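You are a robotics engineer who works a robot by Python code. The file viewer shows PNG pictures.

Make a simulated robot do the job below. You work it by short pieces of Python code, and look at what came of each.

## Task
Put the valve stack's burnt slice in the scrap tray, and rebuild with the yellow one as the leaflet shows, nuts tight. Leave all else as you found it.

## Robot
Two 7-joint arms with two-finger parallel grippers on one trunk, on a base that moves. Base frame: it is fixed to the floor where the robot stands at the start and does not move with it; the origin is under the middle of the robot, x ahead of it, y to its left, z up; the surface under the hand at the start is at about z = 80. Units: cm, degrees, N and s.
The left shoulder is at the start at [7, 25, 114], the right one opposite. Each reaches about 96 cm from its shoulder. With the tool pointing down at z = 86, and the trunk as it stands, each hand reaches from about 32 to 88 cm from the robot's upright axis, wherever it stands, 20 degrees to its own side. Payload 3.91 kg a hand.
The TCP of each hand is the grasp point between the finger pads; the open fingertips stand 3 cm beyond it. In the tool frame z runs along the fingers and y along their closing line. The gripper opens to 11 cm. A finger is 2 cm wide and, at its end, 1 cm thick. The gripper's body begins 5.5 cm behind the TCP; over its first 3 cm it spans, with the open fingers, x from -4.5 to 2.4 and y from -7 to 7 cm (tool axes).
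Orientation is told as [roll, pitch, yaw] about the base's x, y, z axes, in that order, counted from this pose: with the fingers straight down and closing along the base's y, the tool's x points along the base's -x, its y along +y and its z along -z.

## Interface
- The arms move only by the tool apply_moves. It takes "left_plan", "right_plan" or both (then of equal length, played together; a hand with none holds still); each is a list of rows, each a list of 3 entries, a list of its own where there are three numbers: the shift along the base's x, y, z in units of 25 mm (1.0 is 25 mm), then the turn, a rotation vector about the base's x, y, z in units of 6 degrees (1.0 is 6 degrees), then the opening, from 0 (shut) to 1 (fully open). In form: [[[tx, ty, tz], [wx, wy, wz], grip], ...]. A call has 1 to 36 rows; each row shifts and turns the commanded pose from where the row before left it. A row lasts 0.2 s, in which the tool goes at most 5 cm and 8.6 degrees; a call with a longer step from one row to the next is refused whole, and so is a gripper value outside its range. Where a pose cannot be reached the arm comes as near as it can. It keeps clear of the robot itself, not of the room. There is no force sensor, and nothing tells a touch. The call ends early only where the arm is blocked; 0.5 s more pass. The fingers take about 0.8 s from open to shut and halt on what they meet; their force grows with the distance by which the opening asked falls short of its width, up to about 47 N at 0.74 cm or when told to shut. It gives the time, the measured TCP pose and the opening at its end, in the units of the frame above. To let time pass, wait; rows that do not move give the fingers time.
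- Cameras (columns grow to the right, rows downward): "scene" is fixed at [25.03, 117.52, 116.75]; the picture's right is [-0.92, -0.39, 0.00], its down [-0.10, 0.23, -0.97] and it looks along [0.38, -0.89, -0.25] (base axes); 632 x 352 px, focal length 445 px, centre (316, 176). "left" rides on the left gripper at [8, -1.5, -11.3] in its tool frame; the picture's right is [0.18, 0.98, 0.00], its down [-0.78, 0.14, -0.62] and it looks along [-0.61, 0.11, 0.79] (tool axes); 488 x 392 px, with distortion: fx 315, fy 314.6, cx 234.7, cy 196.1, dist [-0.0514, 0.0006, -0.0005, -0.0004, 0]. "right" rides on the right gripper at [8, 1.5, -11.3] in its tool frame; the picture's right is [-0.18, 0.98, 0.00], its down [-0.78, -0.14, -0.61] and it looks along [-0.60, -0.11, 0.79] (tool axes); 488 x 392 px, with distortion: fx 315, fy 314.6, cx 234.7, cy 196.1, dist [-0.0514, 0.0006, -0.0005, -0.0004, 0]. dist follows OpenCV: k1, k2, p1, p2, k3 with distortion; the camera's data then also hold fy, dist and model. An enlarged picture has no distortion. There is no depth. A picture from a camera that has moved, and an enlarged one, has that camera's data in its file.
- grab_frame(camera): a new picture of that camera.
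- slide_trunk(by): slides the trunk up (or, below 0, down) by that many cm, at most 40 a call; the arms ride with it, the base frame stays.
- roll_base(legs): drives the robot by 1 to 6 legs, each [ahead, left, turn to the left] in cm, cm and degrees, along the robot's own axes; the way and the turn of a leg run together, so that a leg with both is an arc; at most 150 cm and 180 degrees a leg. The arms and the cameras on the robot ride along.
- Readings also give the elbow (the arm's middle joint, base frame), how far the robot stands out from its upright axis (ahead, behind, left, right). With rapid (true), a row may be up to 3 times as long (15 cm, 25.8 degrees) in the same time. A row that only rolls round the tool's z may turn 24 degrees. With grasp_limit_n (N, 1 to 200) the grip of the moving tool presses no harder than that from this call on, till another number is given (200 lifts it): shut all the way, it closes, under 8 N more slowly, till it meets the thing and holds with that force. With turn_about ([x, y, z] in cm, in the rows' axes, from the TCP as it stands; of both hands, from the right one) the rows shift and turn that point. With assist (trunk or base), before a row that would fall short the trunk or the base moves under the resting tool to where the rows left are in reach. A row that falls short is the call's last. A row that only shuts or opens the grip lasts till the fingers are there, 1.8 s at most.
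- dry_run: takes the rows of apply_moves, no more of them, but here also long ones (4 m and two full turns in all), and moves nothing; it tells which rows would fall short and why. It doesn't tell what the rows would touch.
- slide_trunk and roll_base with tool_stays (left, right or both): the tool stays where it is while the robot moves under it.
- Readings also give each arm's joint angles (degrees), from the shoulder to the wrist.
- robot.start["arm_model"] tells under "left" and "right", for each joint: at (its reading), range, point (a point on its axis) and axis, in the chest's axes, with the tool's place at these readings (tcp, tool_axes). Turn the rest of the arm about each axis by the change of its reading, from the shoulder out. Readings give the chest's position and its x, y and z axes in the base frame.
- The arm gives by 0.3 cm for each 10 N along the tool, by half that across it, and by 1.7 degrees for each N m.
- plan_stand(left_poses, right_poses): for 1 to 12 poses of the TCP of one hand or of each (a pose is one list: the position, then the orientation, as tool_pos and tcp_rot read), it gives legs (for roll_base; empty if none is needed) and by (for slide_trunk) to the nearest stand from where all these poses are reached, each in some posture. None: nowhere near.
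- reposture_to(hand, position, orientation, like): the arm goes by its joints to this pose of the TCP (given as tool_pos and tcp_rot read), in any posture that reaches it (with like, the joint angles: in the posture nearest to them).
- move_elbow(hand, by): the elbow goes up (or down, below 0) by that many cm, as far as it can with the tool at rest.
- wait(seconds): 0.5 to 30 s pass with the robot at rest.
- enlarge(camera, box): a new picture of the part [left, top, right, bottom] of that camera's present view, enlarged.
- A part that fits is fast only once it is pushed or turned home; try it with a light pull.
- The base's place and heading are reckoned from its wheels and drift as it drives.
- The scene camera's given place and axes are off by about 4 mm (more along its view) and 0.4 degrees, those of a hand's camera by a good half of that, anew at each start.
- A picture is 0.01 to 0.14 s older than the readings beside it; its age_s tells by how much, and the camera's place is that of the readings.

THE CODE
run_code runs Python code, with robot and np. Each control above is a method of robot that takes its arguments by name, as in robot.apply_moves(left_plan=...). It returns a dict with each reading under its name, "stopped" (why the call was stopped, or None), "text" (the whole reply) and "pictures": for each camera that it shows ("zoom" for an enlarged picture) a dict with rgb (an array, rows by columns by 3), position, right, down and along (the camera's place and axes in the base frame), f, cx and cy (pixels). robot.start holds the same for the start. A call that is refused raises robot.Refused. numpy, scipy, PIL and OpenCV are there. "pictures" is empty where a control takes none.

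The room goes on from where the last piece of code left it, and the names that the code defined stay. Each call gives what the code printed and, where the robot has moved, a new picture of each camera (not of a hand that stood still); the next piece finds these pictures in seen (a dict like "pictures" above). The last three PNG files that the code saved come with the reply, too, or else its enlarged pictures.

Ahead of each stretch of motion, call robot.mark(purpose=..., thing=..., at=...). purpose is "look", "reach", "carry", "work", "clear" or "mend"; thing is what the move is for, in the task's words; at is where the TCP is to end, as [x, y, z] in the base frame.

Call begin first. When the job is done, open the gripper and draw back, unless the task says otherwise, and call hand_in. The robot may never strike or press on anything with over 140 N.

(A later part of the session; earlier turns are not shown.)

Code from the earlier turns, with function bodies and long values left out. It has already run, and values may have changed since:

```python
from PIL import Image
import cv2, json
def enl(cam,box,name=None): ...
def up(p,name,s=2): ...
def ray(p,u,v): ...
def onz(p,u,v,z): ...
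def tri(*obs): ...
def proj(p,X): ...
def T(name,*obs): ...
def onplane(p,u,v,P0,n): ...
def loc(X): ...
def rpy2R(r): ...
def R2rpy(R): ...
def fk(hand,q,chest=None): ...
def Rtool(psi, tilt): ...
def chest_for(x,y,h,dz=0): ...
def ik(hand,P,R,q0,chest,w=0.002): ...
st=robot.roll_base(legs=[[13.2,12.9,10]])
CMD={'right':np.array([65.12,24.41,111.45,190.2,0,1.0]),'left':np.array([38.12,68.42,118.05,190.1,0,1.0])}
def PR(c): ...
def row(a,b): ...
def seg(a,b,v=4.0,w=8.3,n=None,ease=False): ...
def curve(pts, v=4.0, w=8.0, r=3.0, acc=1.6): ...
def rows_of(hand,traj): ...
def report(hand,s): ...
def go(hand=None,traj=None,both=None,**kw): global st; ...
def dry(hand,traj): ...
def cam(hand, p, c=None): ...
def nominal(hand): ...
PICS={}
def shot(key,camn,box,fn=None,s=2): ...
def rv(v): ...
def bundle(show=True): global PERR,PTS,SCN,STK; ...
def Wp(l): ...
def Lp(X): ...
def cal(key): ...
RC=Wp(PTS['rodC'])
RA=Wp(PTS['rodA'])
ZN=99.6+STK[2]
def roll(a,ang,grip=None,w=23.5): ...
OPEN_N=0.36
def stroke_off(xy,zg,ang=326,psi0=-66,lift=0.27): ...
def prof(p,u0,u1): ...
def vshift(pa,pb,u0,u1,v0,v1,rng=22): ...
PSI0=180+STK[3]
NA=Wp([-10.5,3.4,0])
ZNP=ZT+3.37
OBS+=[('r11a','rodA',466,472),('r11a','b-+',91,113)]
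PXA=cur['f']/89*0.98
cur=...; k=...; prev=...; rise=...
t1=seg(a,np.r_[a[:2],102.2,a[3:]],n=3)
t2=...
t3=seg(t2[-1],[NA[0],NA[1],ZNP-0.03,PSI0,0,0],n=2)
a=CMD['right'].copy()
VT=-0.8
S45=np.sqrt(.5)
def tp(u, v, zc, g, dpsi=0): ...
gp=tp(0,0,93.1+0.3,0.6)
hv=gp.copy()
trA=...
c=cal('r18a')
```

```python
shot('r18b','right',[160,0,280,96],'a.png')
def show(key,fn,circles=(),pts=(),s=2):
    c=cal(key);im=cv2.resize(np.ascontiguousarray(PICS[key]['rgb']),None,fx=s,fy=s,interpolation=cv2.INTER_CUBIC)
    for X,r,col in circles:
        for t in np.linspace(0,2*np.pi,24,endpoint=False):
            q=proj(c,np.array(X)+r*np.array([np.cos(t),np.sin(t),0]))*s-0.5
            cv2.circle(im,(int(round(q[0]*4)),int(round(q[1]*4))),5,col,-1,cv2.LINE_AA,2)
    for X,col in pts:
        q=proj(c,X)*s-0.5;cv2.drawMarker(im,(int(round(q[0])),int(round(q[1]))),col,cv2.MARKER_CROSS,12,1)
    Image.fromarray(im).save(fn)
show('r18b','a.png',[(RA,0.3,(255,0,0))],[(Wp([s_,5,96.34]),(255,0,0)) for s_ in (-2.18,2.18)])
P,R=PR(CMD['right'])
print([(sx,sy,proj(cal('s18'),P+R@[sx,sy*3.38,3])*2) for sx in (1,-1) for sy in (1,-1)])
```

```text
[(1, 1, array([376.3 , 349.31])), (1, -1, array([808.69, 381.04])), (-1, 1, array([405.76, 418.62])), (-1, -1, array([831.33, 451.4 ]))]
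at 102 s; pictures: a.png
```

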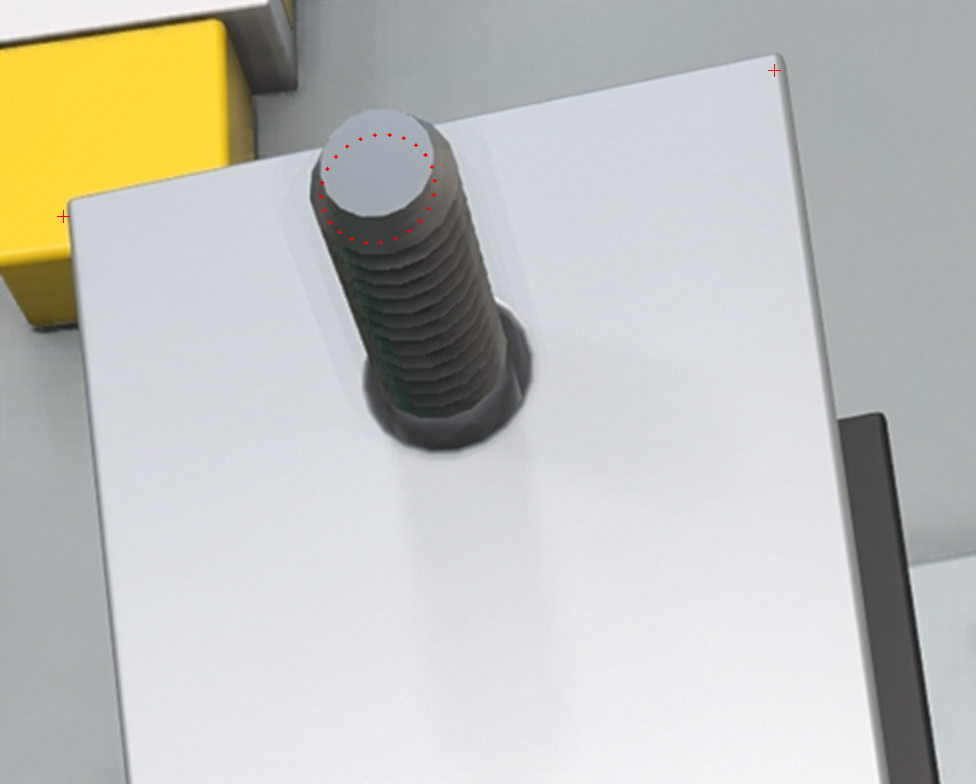

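```python
OBS+=[('r18a','rodC',447,583),('r18b','rodA',377,163),('r18a','b++',720,122),('s18',('right',1,-1),811,384),('s18',('right',-1,-1),834,453)]
a=CMD['right'].copy();a[5]=0
robot.mark(purpose="carry",thing="end cap and purple slice",at=list(tp(16,-21,80.3,0)[:3]))
ZH=98.6
hv=a.copy();hv[2]+=ZH-93.1
go('right',[a]+seg(a,hv,v=1.5,ease=True))
BOX=[150,20,330,220]
shot('h_purple','right',[110,0,390,225],'a.png')
shot('sh_purple','scene',[295,125,385,175],'b.png')
```

```text
right t 103.8 cmd [ 56.38  29.68 101.82  93.68  45.     0.  ] d [0.25 0.15 0.04] dr [-0.3   0.05  0.19] open 4.36 q [ 88.  29. -85. 119. -96.  50.   8.] elb [ 61. -21. 113.] stop None
at 104 s; pictures: scene, right, a.png, b.png
```

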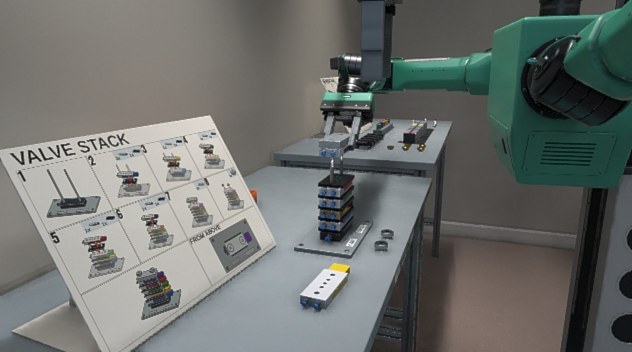

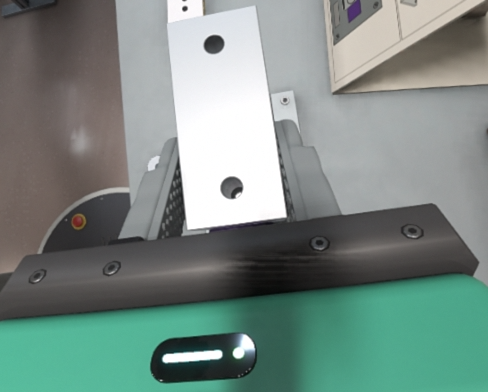

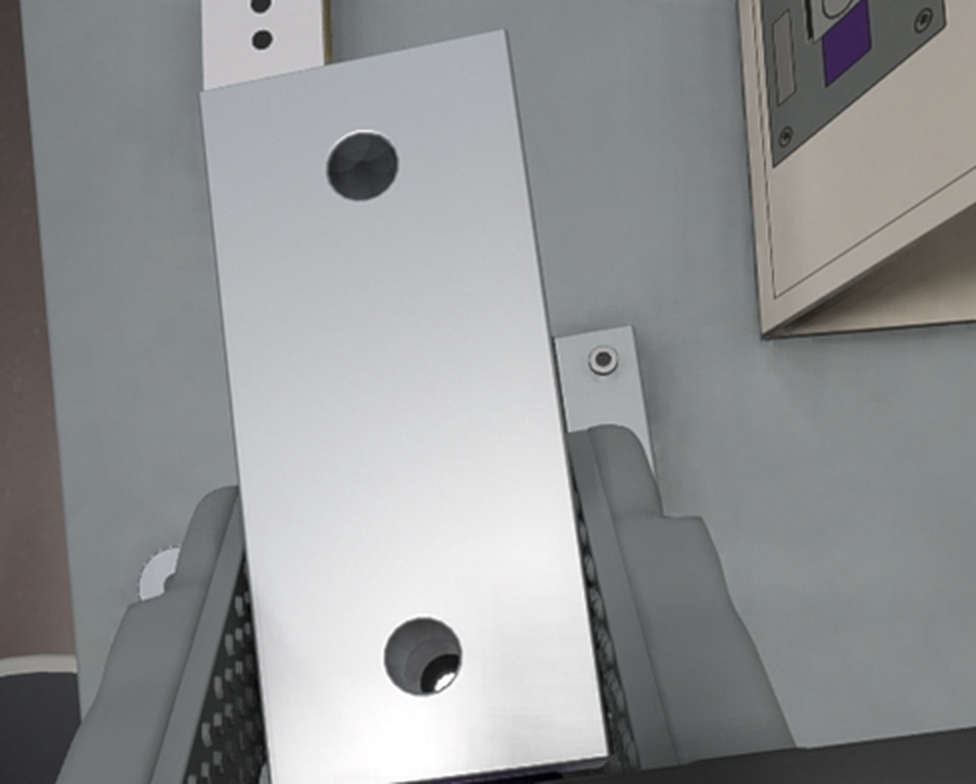

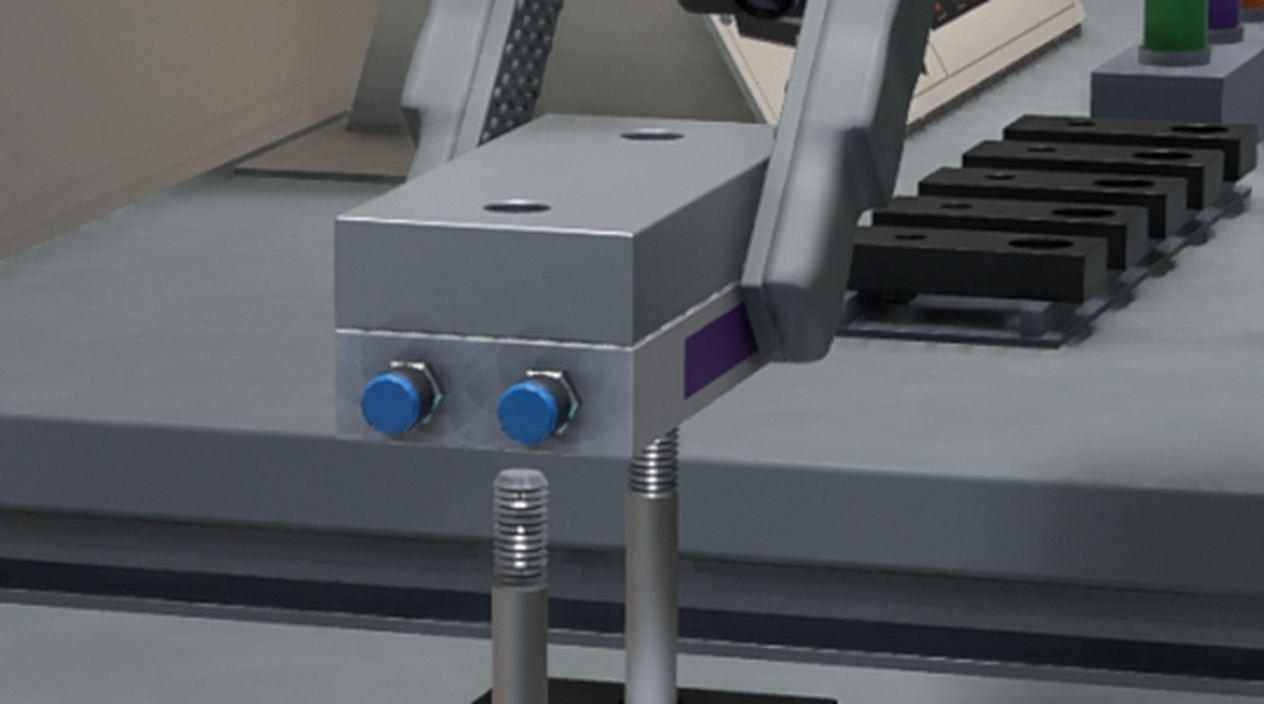

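```python
ZTL=79.98
def to_pile(u,v,zc,g=0):
    a=CMD['right'].copy(); e=tp(u,v,zc,g); l=Lp(a[:3])
    dz=a[2]-e[2]
    m=a.copy(); m[:3]=Wp(l+[u*0.35,v*(0.35 if u>10 else 0.5 if u>4 else 0.62),1.2])
    t=curve([a,m,e+[0,0,dz*0.35,0,0,0],e+[0,0,0.8,0,0,0]],v=3.8,r=[4,4])
    return t+seg(t[-1],e,n=2)
tr=to_pile(16,-21,ZTL+0.3-0.05)
dry('right',tr)
go('right',tr)
shot('p_purple0','right',[110,0,390,225],'a.png')
def sbox(X,w=70):
    q=proj(cal('S2')|{'f':445.2,'cx':316,'cy':176},X);h=w*352/632
    return [int(q[0]-w/2),int(q[1]-h/2),int(q[0]+w/2),int(q[1]+h/2)]
shot('sp','scene',sbox(Wp([16,-21,82]),80),'b.png')
```

```text
14 every row is in reach
right t 107.4 cmd [73.69  9.75 83.15 93.68 45.    0.  ] d [0.31 0.3  0.01] dr [-0.31  0.12  0.26] open 4.36 q [ 67.  49. -83.  96. -72.  48. -52.] elb [ 54. -33. 103.] stop None
at 107 s; pictures: scene, right, a.png, b.png
```

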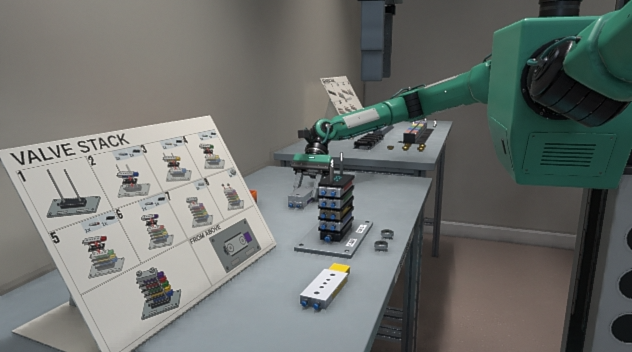

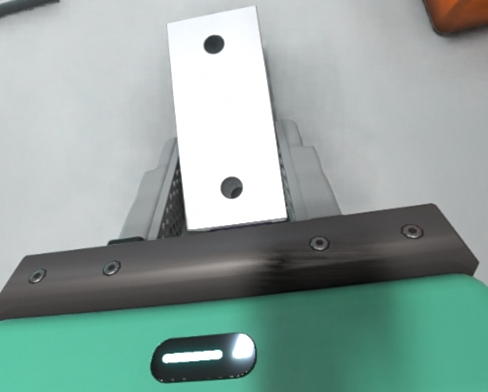

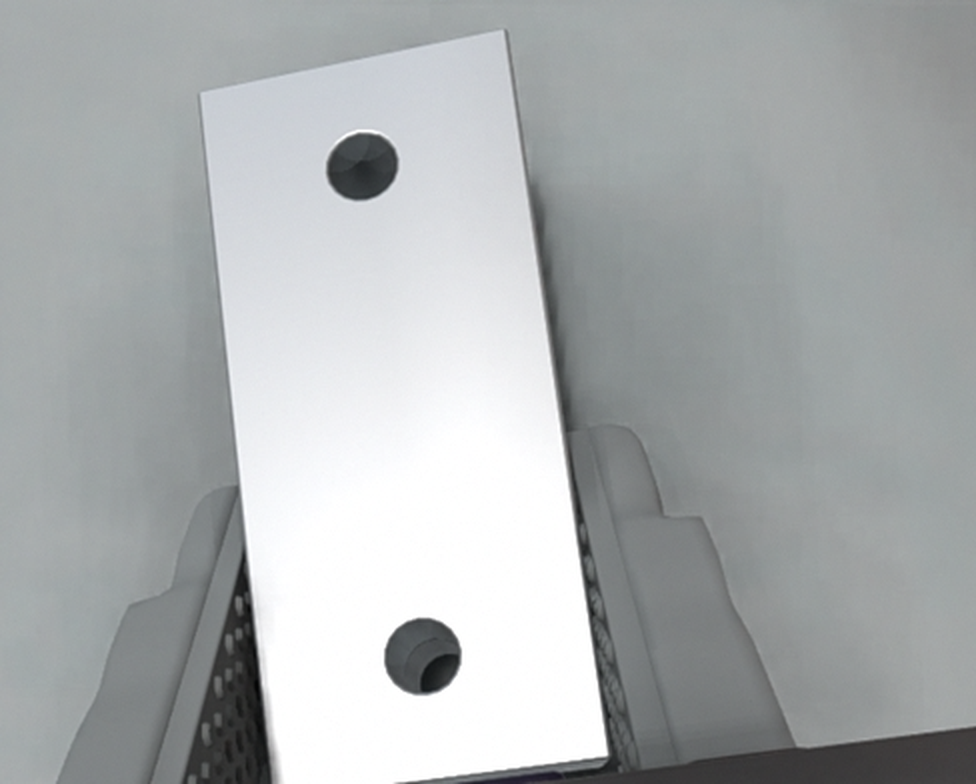

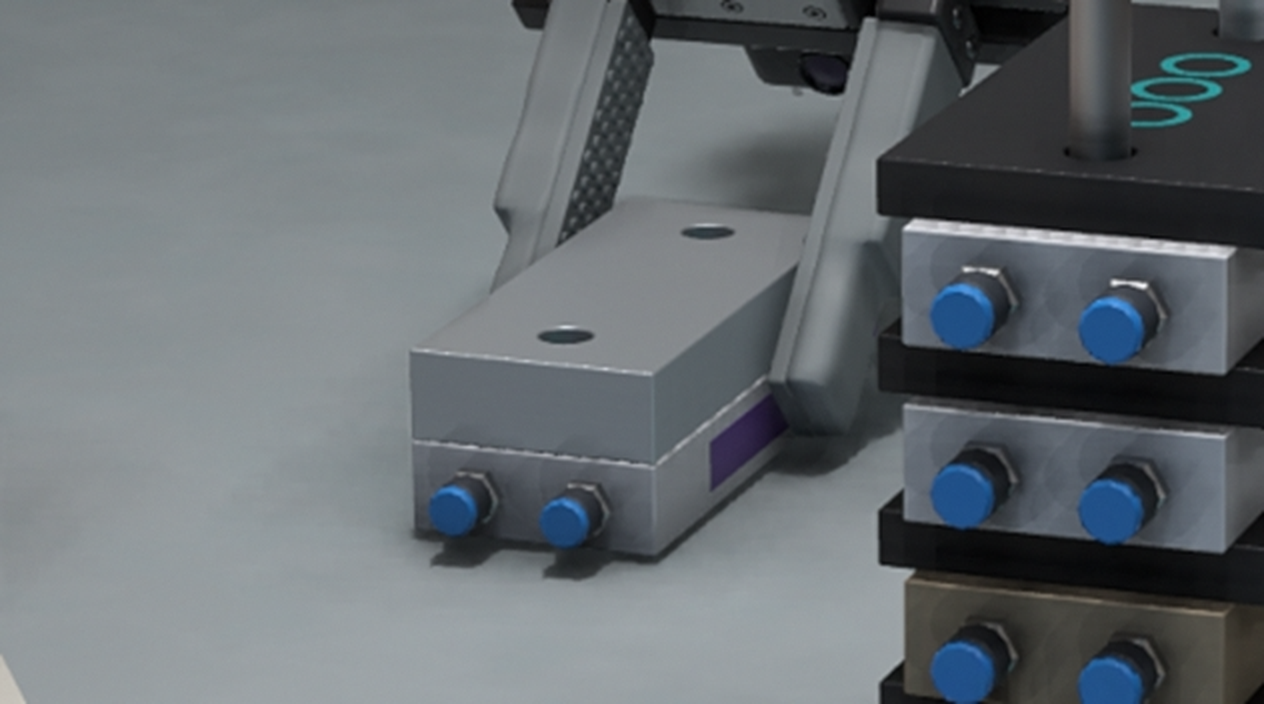

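```python
GS,GG=0.58,0.66
def release(g,key,thing):
    a=CMD['right'].copy();a[5]=g
    robot.mark(purpose="clear",thing=thing,at=list(a[:3]))
    go('right',[a]); shot(key,'right',[110,0,390,225])
def to_stack(zc,g,up=4.5):
    a=CMD['right'].copy(); e=tp(0,0,zc,g)
    m1=a.copy();m1[2]+=up+2;m1[5]=g
    m2=tp(0,-9,zc+2.5,g); m2[2]=max(m2[2],a[2]+up)
    return curve([a,m1,m2,tp(0,-2,zc+0.8,g),e],v=3.8,r=[2.5,3,2])
def lift_off(zb,key,thing,at):
    a=CMD['right'].copy();a[5]=0
    robot.mark(purpose="carry",thing=thing,at=list(at[:3]))
    hv=a.copy();hv[2]+=ZH-zb
    go('right',[a]+seg(a,hv,v=1.8,ease=True))
    shot('h_'+key,'right',[110,0,390,225],'a.png'); shot('sh_'+key,'scene',[295,125,385,175],'b.png')
release(GS,'p_purple',"end cap and purple slice")
ZB={'purple':93.1,'g3':92.3,'red':90.69,'g2':89.89,'green':88.28,'g1':87.48,'burnt':85.87}
robot.mark(purpose="reach",thing="top gasket",at=list(tp(0,0,ZB['g3']-0.6,GG)[:3]))
tr=to_stack(ZB['g3']-0.6,GG); dry('right',tr)
go('right',tr)
shot('o_g3','right',[110,0,390,225],'a.png'); shot('so_g3','scene',[295,145,385,195],'b.png'); up(PICS['p_purple'],'c.png')
```

```text
right t 108.2 cmd [73.69  9.75 83.15 93.68 45.    0.58] d [0.32 0.34 0.04] dr [-0.31  0.12  0.06] open 6.37 q [ 67.  49. -83.  96. -72.  48. -52.] elb [ 54. -33. 103.] stop None
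12 every row is in reach
right t 111.1 cmd [56.38 29.68 94.62 93.68 45.    0.66] d [ 0.37  0.11 -0.14] dr [0.1  0.08 0.09] open 7.17 q [  79.   30.  -88.  118. -105.   46.    7.] elb [ 61. -21. 107.] stop None
at 111 s; pictures: scene, right, a.png, b.png, c.png
```

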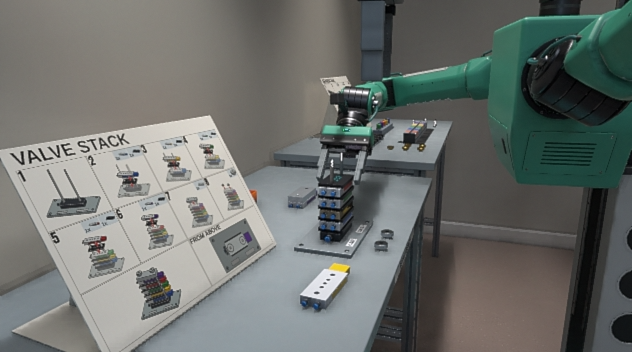

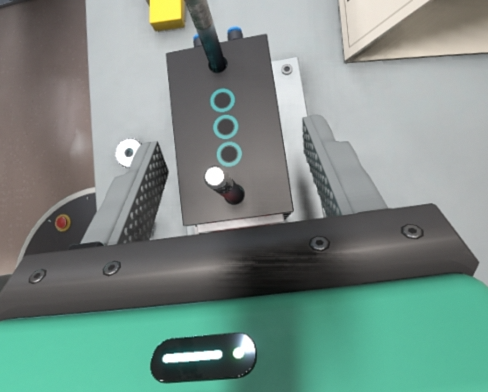

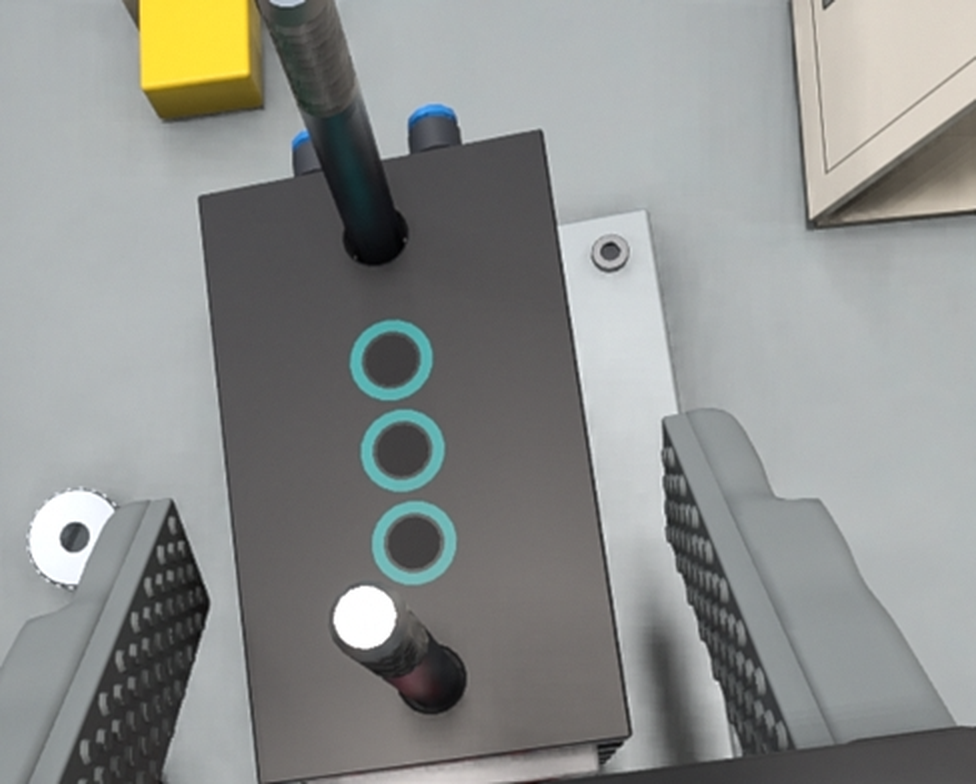

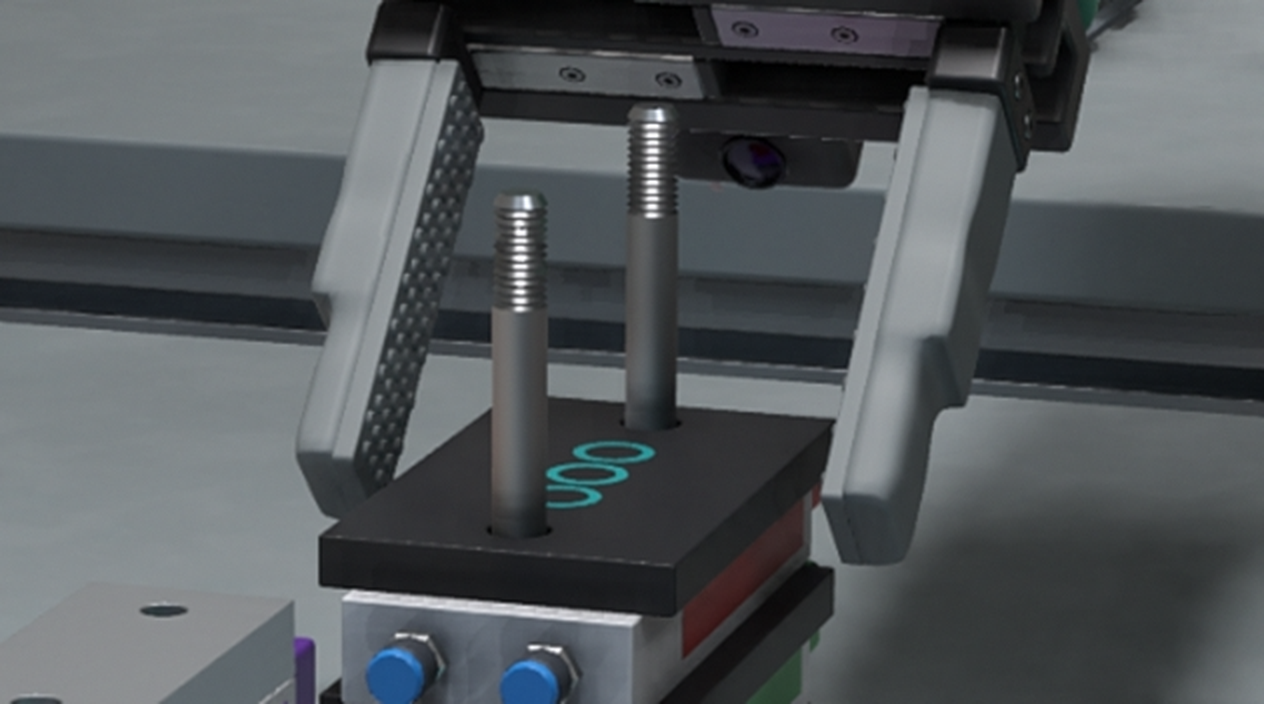

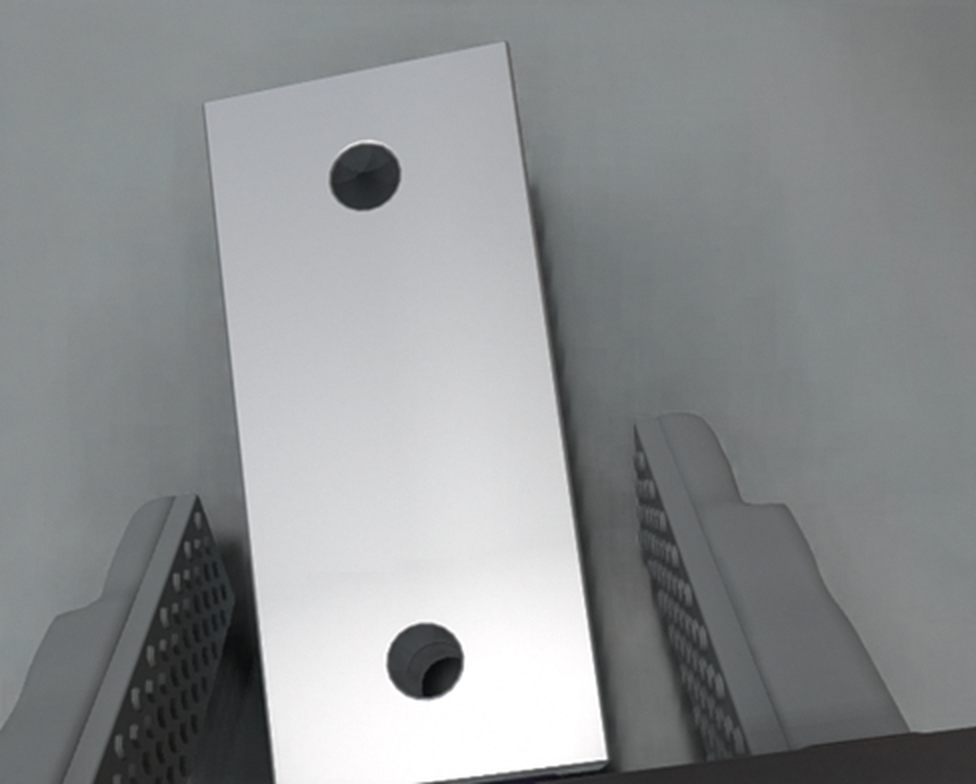

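```python
PILE={'purple':(16,-21,ZTL+0.3-0.05),'g3':(16,-21,ZTL-0.12+3.2-0.6-0.02),'red':(8,-21,ZTL-0.1+0.28),'g2':(8,-21,ZTL-0.1+1.6-0.6-0.02),'green':(0,-21,ZTL-0.08+0.28),'g1':(0,-21,ZTL-0.08+1.6-0.6-0.02)}
lift_off(ZB['g3'],'g3',"top gasket",tp(*PILE['g3'],0))
w=st['right_opening']
if 5.0<w<5.6:
    go('right',to_pile(*PILE['g3']))
    shot('p_g3_0','right',[110,0,390,225],'c.png')
```

```text
right t 113.1 cmd [ 56.38  29.68 100.92  93.68  45.     0.  ] d [ 0.43  0.27 -0.08] dr [-0.02  0.28  0.2 ] open 5.3 q [ 86.  29. -84. 119. -97.  50.   8.] elb [ 61. -21. 111.] stop None
right t 116.2 cmd [73.69  9.75 85.36 93.68 45.    0.  ] d [ 0.39  0.21 -0.01] dr [-0.01  0.21  0.13] open 5.27 q [ 67.  50. -80.  97. -72.  50. -50.] elb [ 53. -33. 104.] stop None
at 116 s; pictures: scene, right, a.png, b.png, c.png
```

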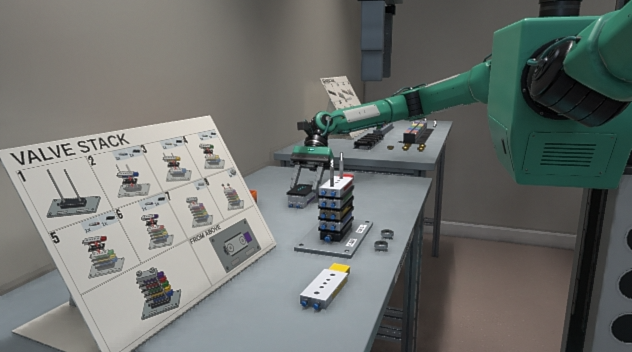

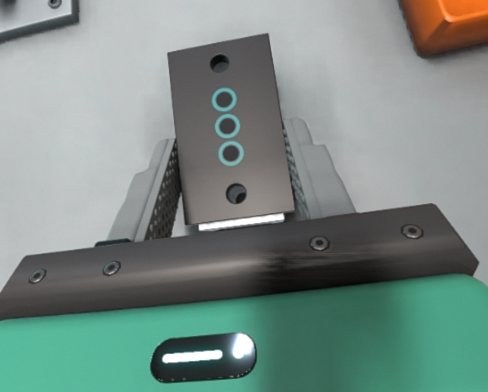

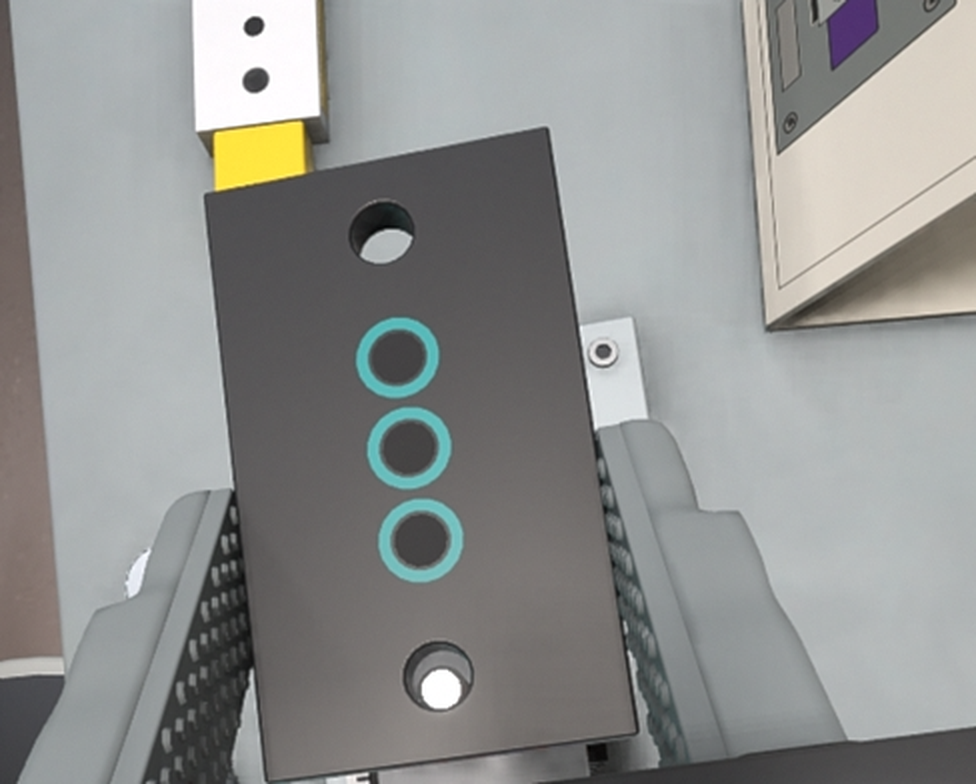

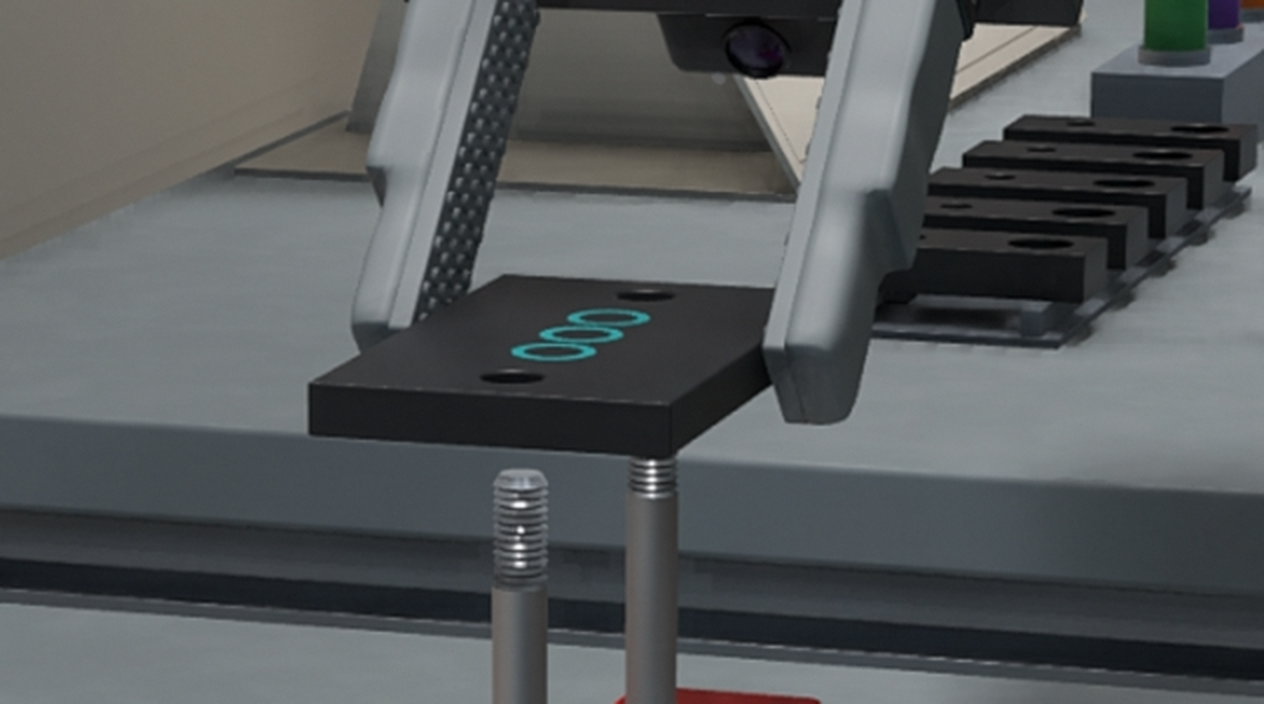

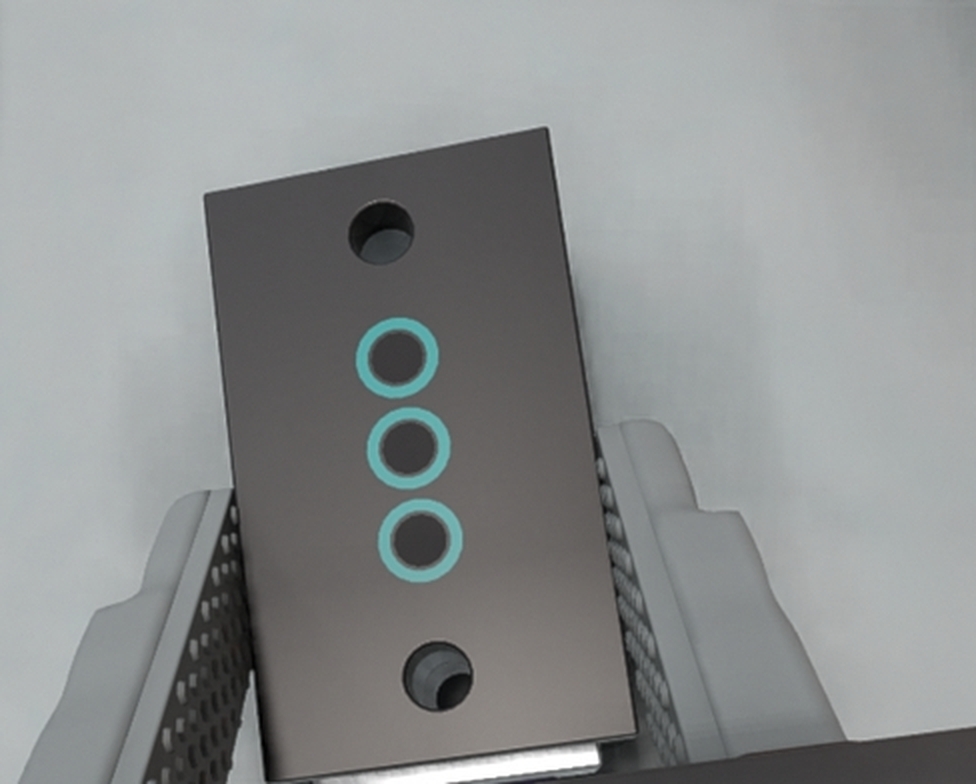

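```python
def take(key,thing,gasket):
    zc=ZB[key]+(-0.6 if gasket else 0.3); g=GG if gasket else GS
    robot.mark(purpose="reach",thing=thing,at=list(tp(0,0,zc,g)[:3]))
    tr=to_stack(zc,g)
    go('right',tr); shot('o_'+key,'right',[110,0,390,225]); shot('so_'+key,'scene',[295,145,385,195])
    lift_off(ZB[key],key,thing,tp(*PILE[key],0))
    w=st['right_opening']; assert (5.1<w<5.5) if gasket else (4.15<w<4.5), w
    go('right',to_pile(*PILE[key])); shot('p_'+key+'_0','right',[110,0,390,225],'c.png')
release(GG,'p_g3',"top gasket")
take('red',"red slice",False)
```

```text
right t 116.9 cmd [73.69  9.75 85.36 93.68 45.    0.66] d [0.4  0.19 0.04] dr [-0.02  0.28  0.1 ] open 7.31 q [ 67.  50. -80.  97. -72.  50. -50.] elb [ 53. -33. 104.] stop None
right t 119.9 cmd [56.38 29.68 93.91 93.68 45.    0.58] d [0.23 0.31 0.14] dr [-0.09 -0.15 -0.23] open 6.37 q [  77.   29.  -87.  118. -106.   48.    7.] elb [ 61. -20. 106.] stop None
right t 122.0 cmd [ 56.38  29.68 101.82  93.68  45.     0.  ] d [ 0.37  0.1  -0.02] dr [-0.51  0.11 -0.04] open 4.3 q [ 84.  29. -82. 119. -97.  53.   8.] elb [ 61. -20. 111.] stop None
right t 125.2 cmd [65.71  9.24 83.08 93.68 45.    0.  ] d [ 0.25  0.22 -0.03] dr [-0.21  0.13 -0.14] open 4.3 q [ 63.  55. -83. 111. -82.  43. -42.] elb [ 50. -36. 103.] stop None
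at 125 s; pictures: scene, right, a.png, b.png, c.png
```

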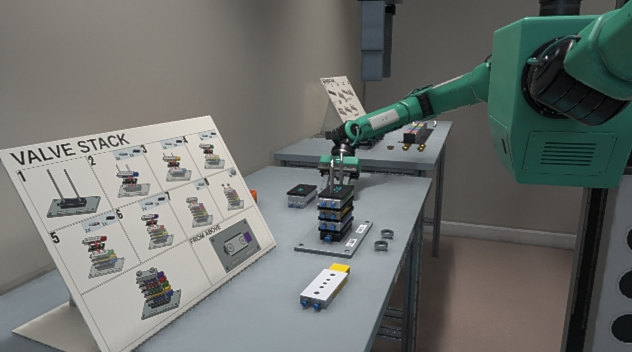

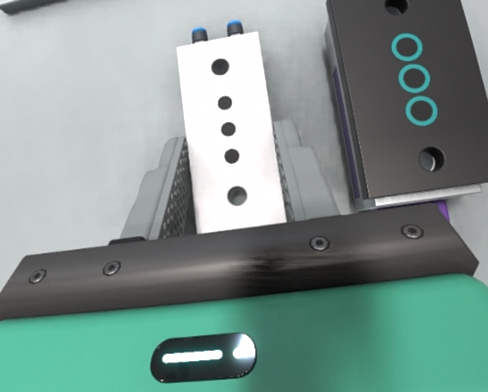

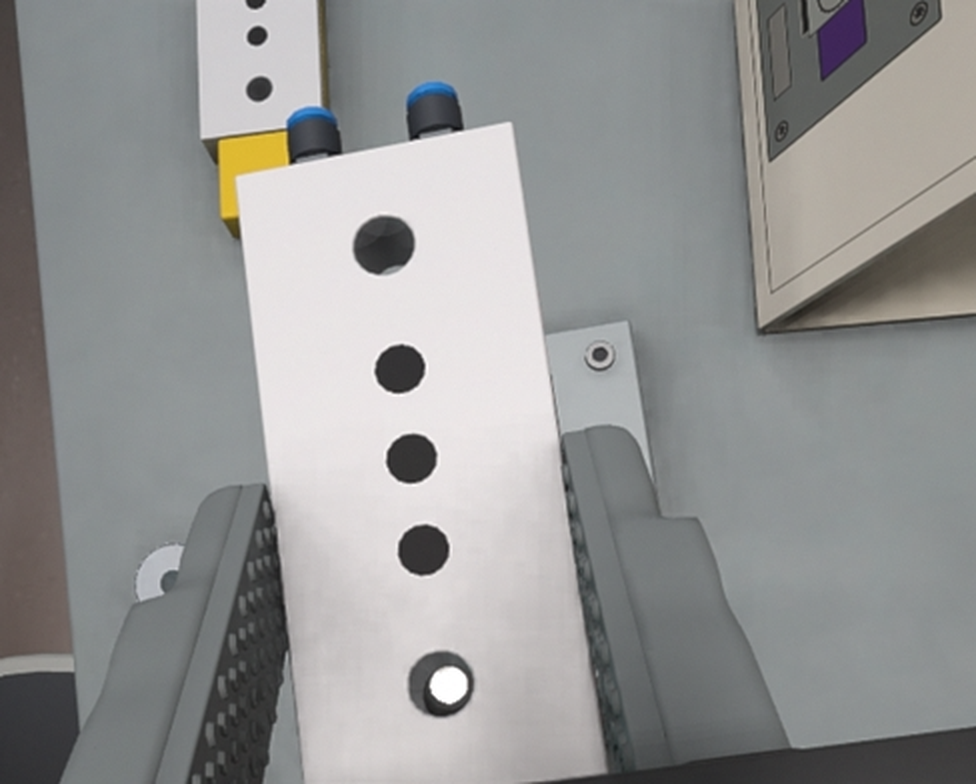

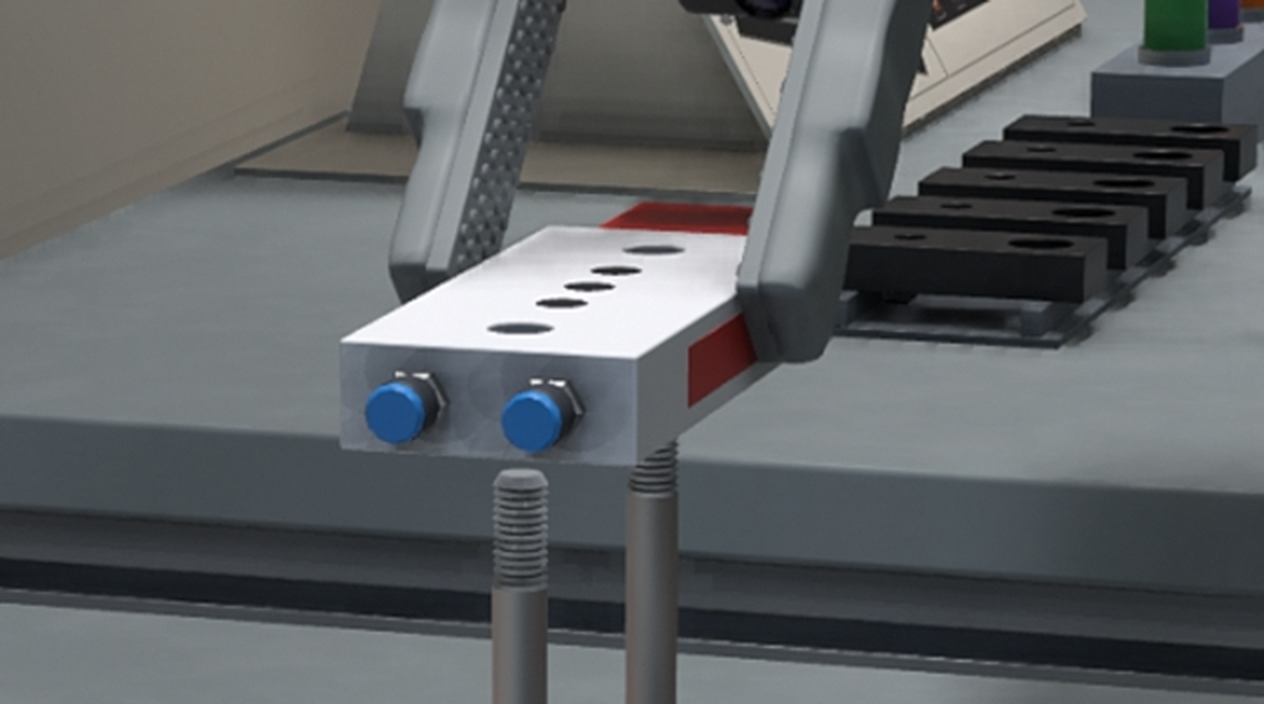

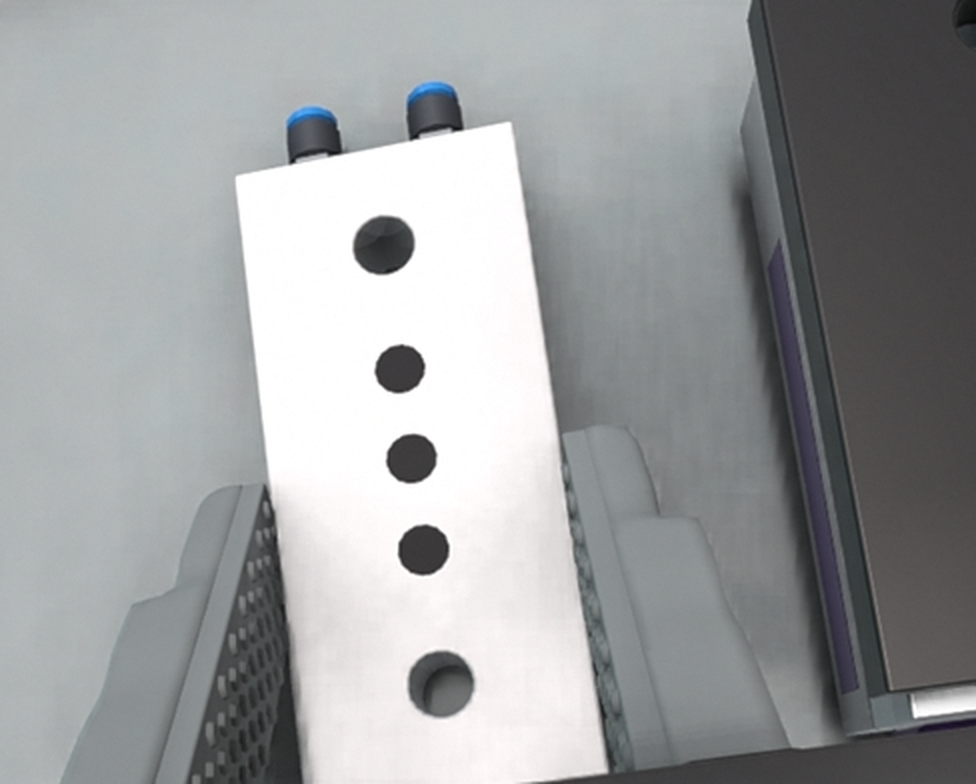

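```python
GS,GG=0.55,0.61
release(GS,'p_red',"red slice")
take('g2',"middle gasket",True)
```

```text
right t 125.8 cmd [65.71  9.24 83.08 93.68 45.    0.55] d [ 0.24  0.24 -0.  ] dr [-0.21  0.2  -0.07] open 6.09 q [ 63.  55. -83. 111. -82.  43. -41.] elb [ 50. -37. 103.] stop None
right t 128.6 cmd [56.38 29.68 92.21 93.68 45.    0.61] d [ 0.2   0.26 -0.06] dr [ 0.01 -0.14 -0.13] open 6.67 q [  73.   29.  -85.  118. -109.   49.    6.] elb [ 60. -20. 104.] stop None
right t 130.9 cmd [ 56.38  29.68 100.92  93.68  45.     0.  ] d [ 0.15  0.17 -0.02] dr [-0.3  -0.02 -0.18] open 5.27 q [  81.   29.  -80.  119. -100.   54.    8.] elb [ 62. -20. 109.] stop None
right t 133.9 cmd [65.71  9.24 83.78 93.68 45.    0.  ] d [ 0.38  0.19 -0.08] dr [-0.2   0.06 -0.01] open 5.27 q [ 61.  56. -79. 111. -83.  45. -41.] elb [ 50. -37. 102.] stop None
at 134 s; pictures: scene, right, a.png, b.png, c.png
```

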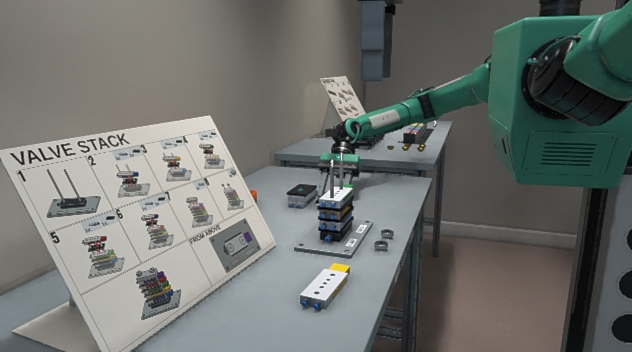

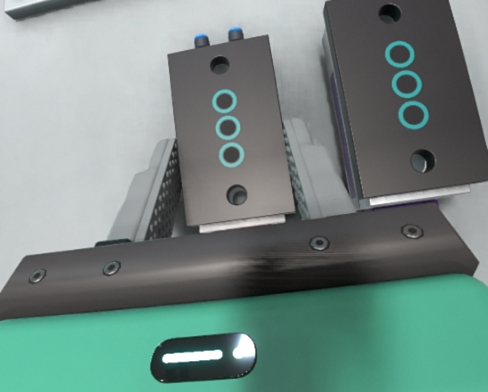

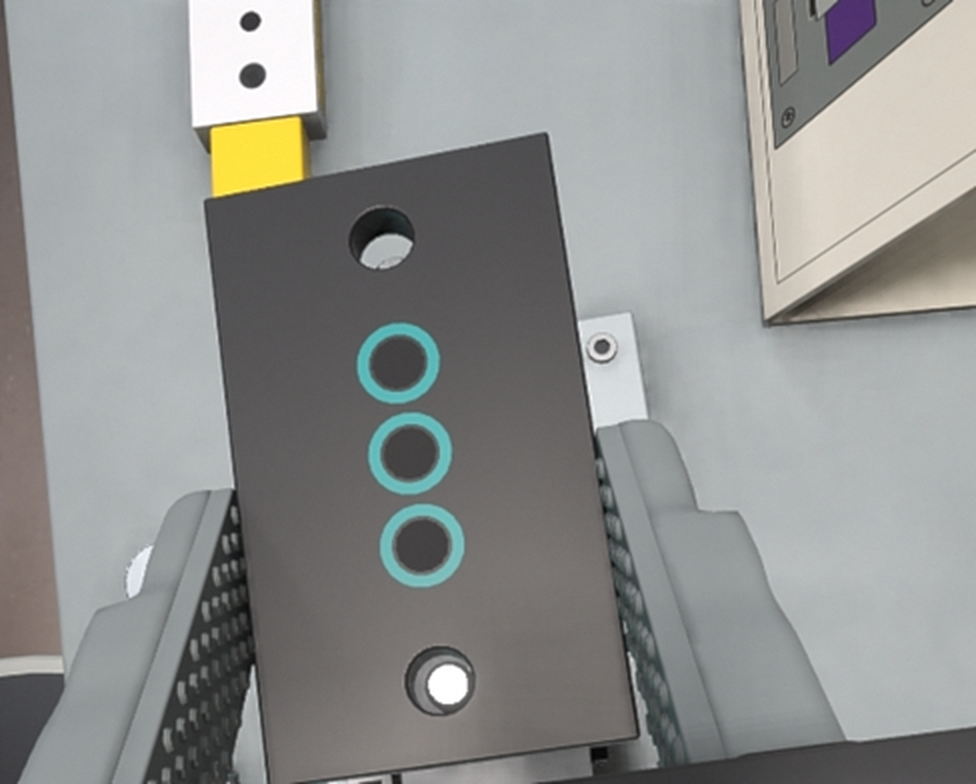

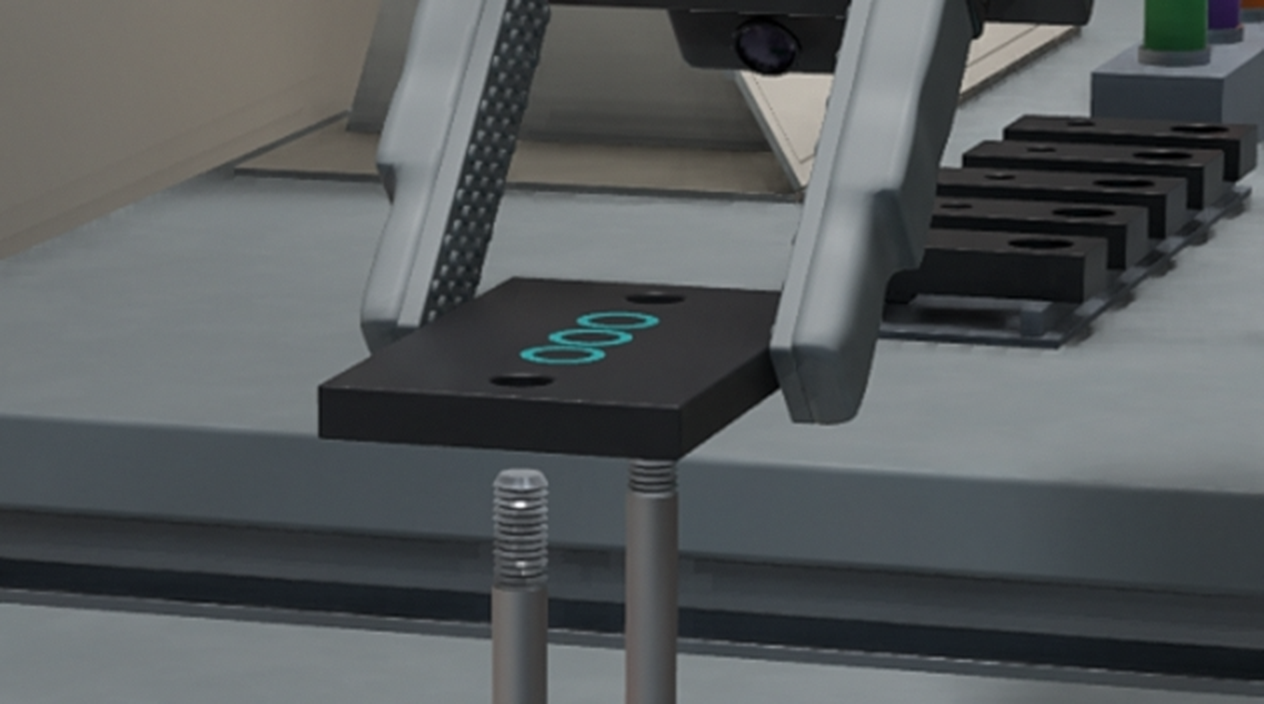

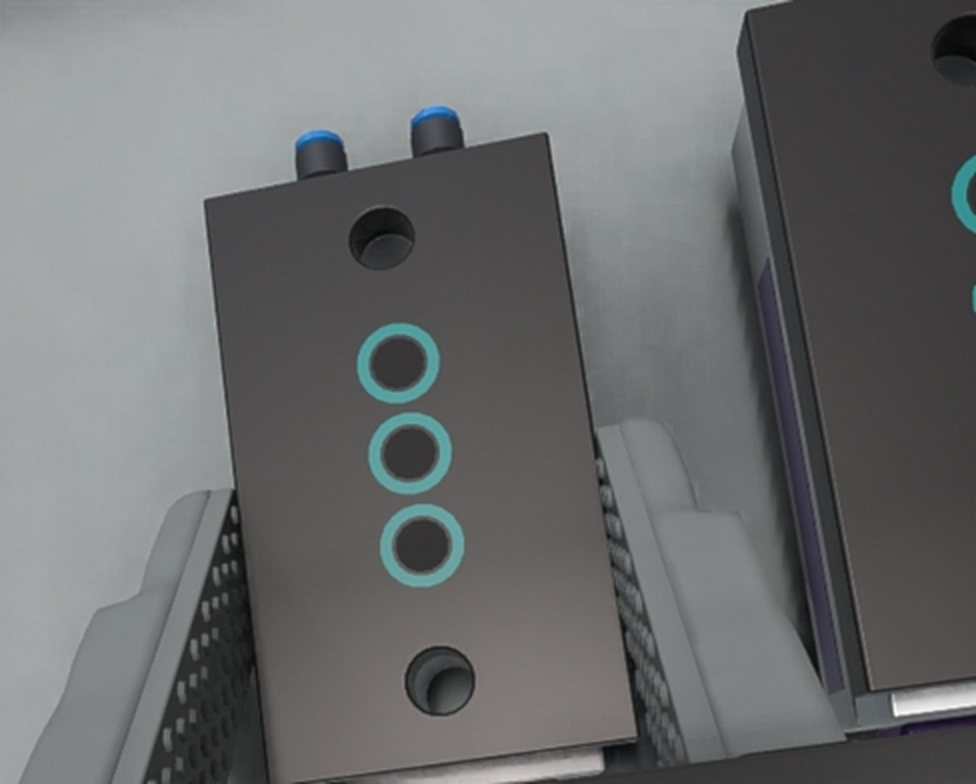

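```python
release(0.58,'p_g2',"middle gasket")
take('green',"green slice",False)
up(PICS['o_green'],'b.png')
```

```text
right t 134.6 cmd [65.71  9.24 83.78 93.68 45.    0.58] d [ 0.43  0.04 -0.06] dr [-0.21  0.13 -0.04] open 6.37 q [ 61.  56. -79. 111. -83.  45. -41.] elb [ 50. -37. 103.] stop None
right t 137.3 cmd [56.38 29.68 91.5  93.68 45.    0.55] d [ 0.2   0.34 -0.01] dr [-0.51  0.11 -0.14] open 6.09 q [  71.   29.  -84.  117. -109.   50.    4.] elb [ 60. -20. 103.] stop None
right t 139.9 cmd [ 56.38  29.68 101.82  93.68  45.     0.  ] d [0.43 0.21 0.01] dr [-0.1   0.06 -0.11] open 4.26 q [ 81.  28. -77. 119. -98.  57.   7.] elb [ 61. -20. 108.] stop None
right t 142.9 cmd [57.72  8.72 83.1  93.68 45.    0.  ] d [ 0.25  0.21 -0.06] dr [ 0.2   0.08 -0.21] open 4.26 q [ 57.  61. -81. 124. -94.  41. -30.] elb [ 47. -39. 103.] stop None
at 143 s; pictures: scene, right, a.png, c.png, b.png
```

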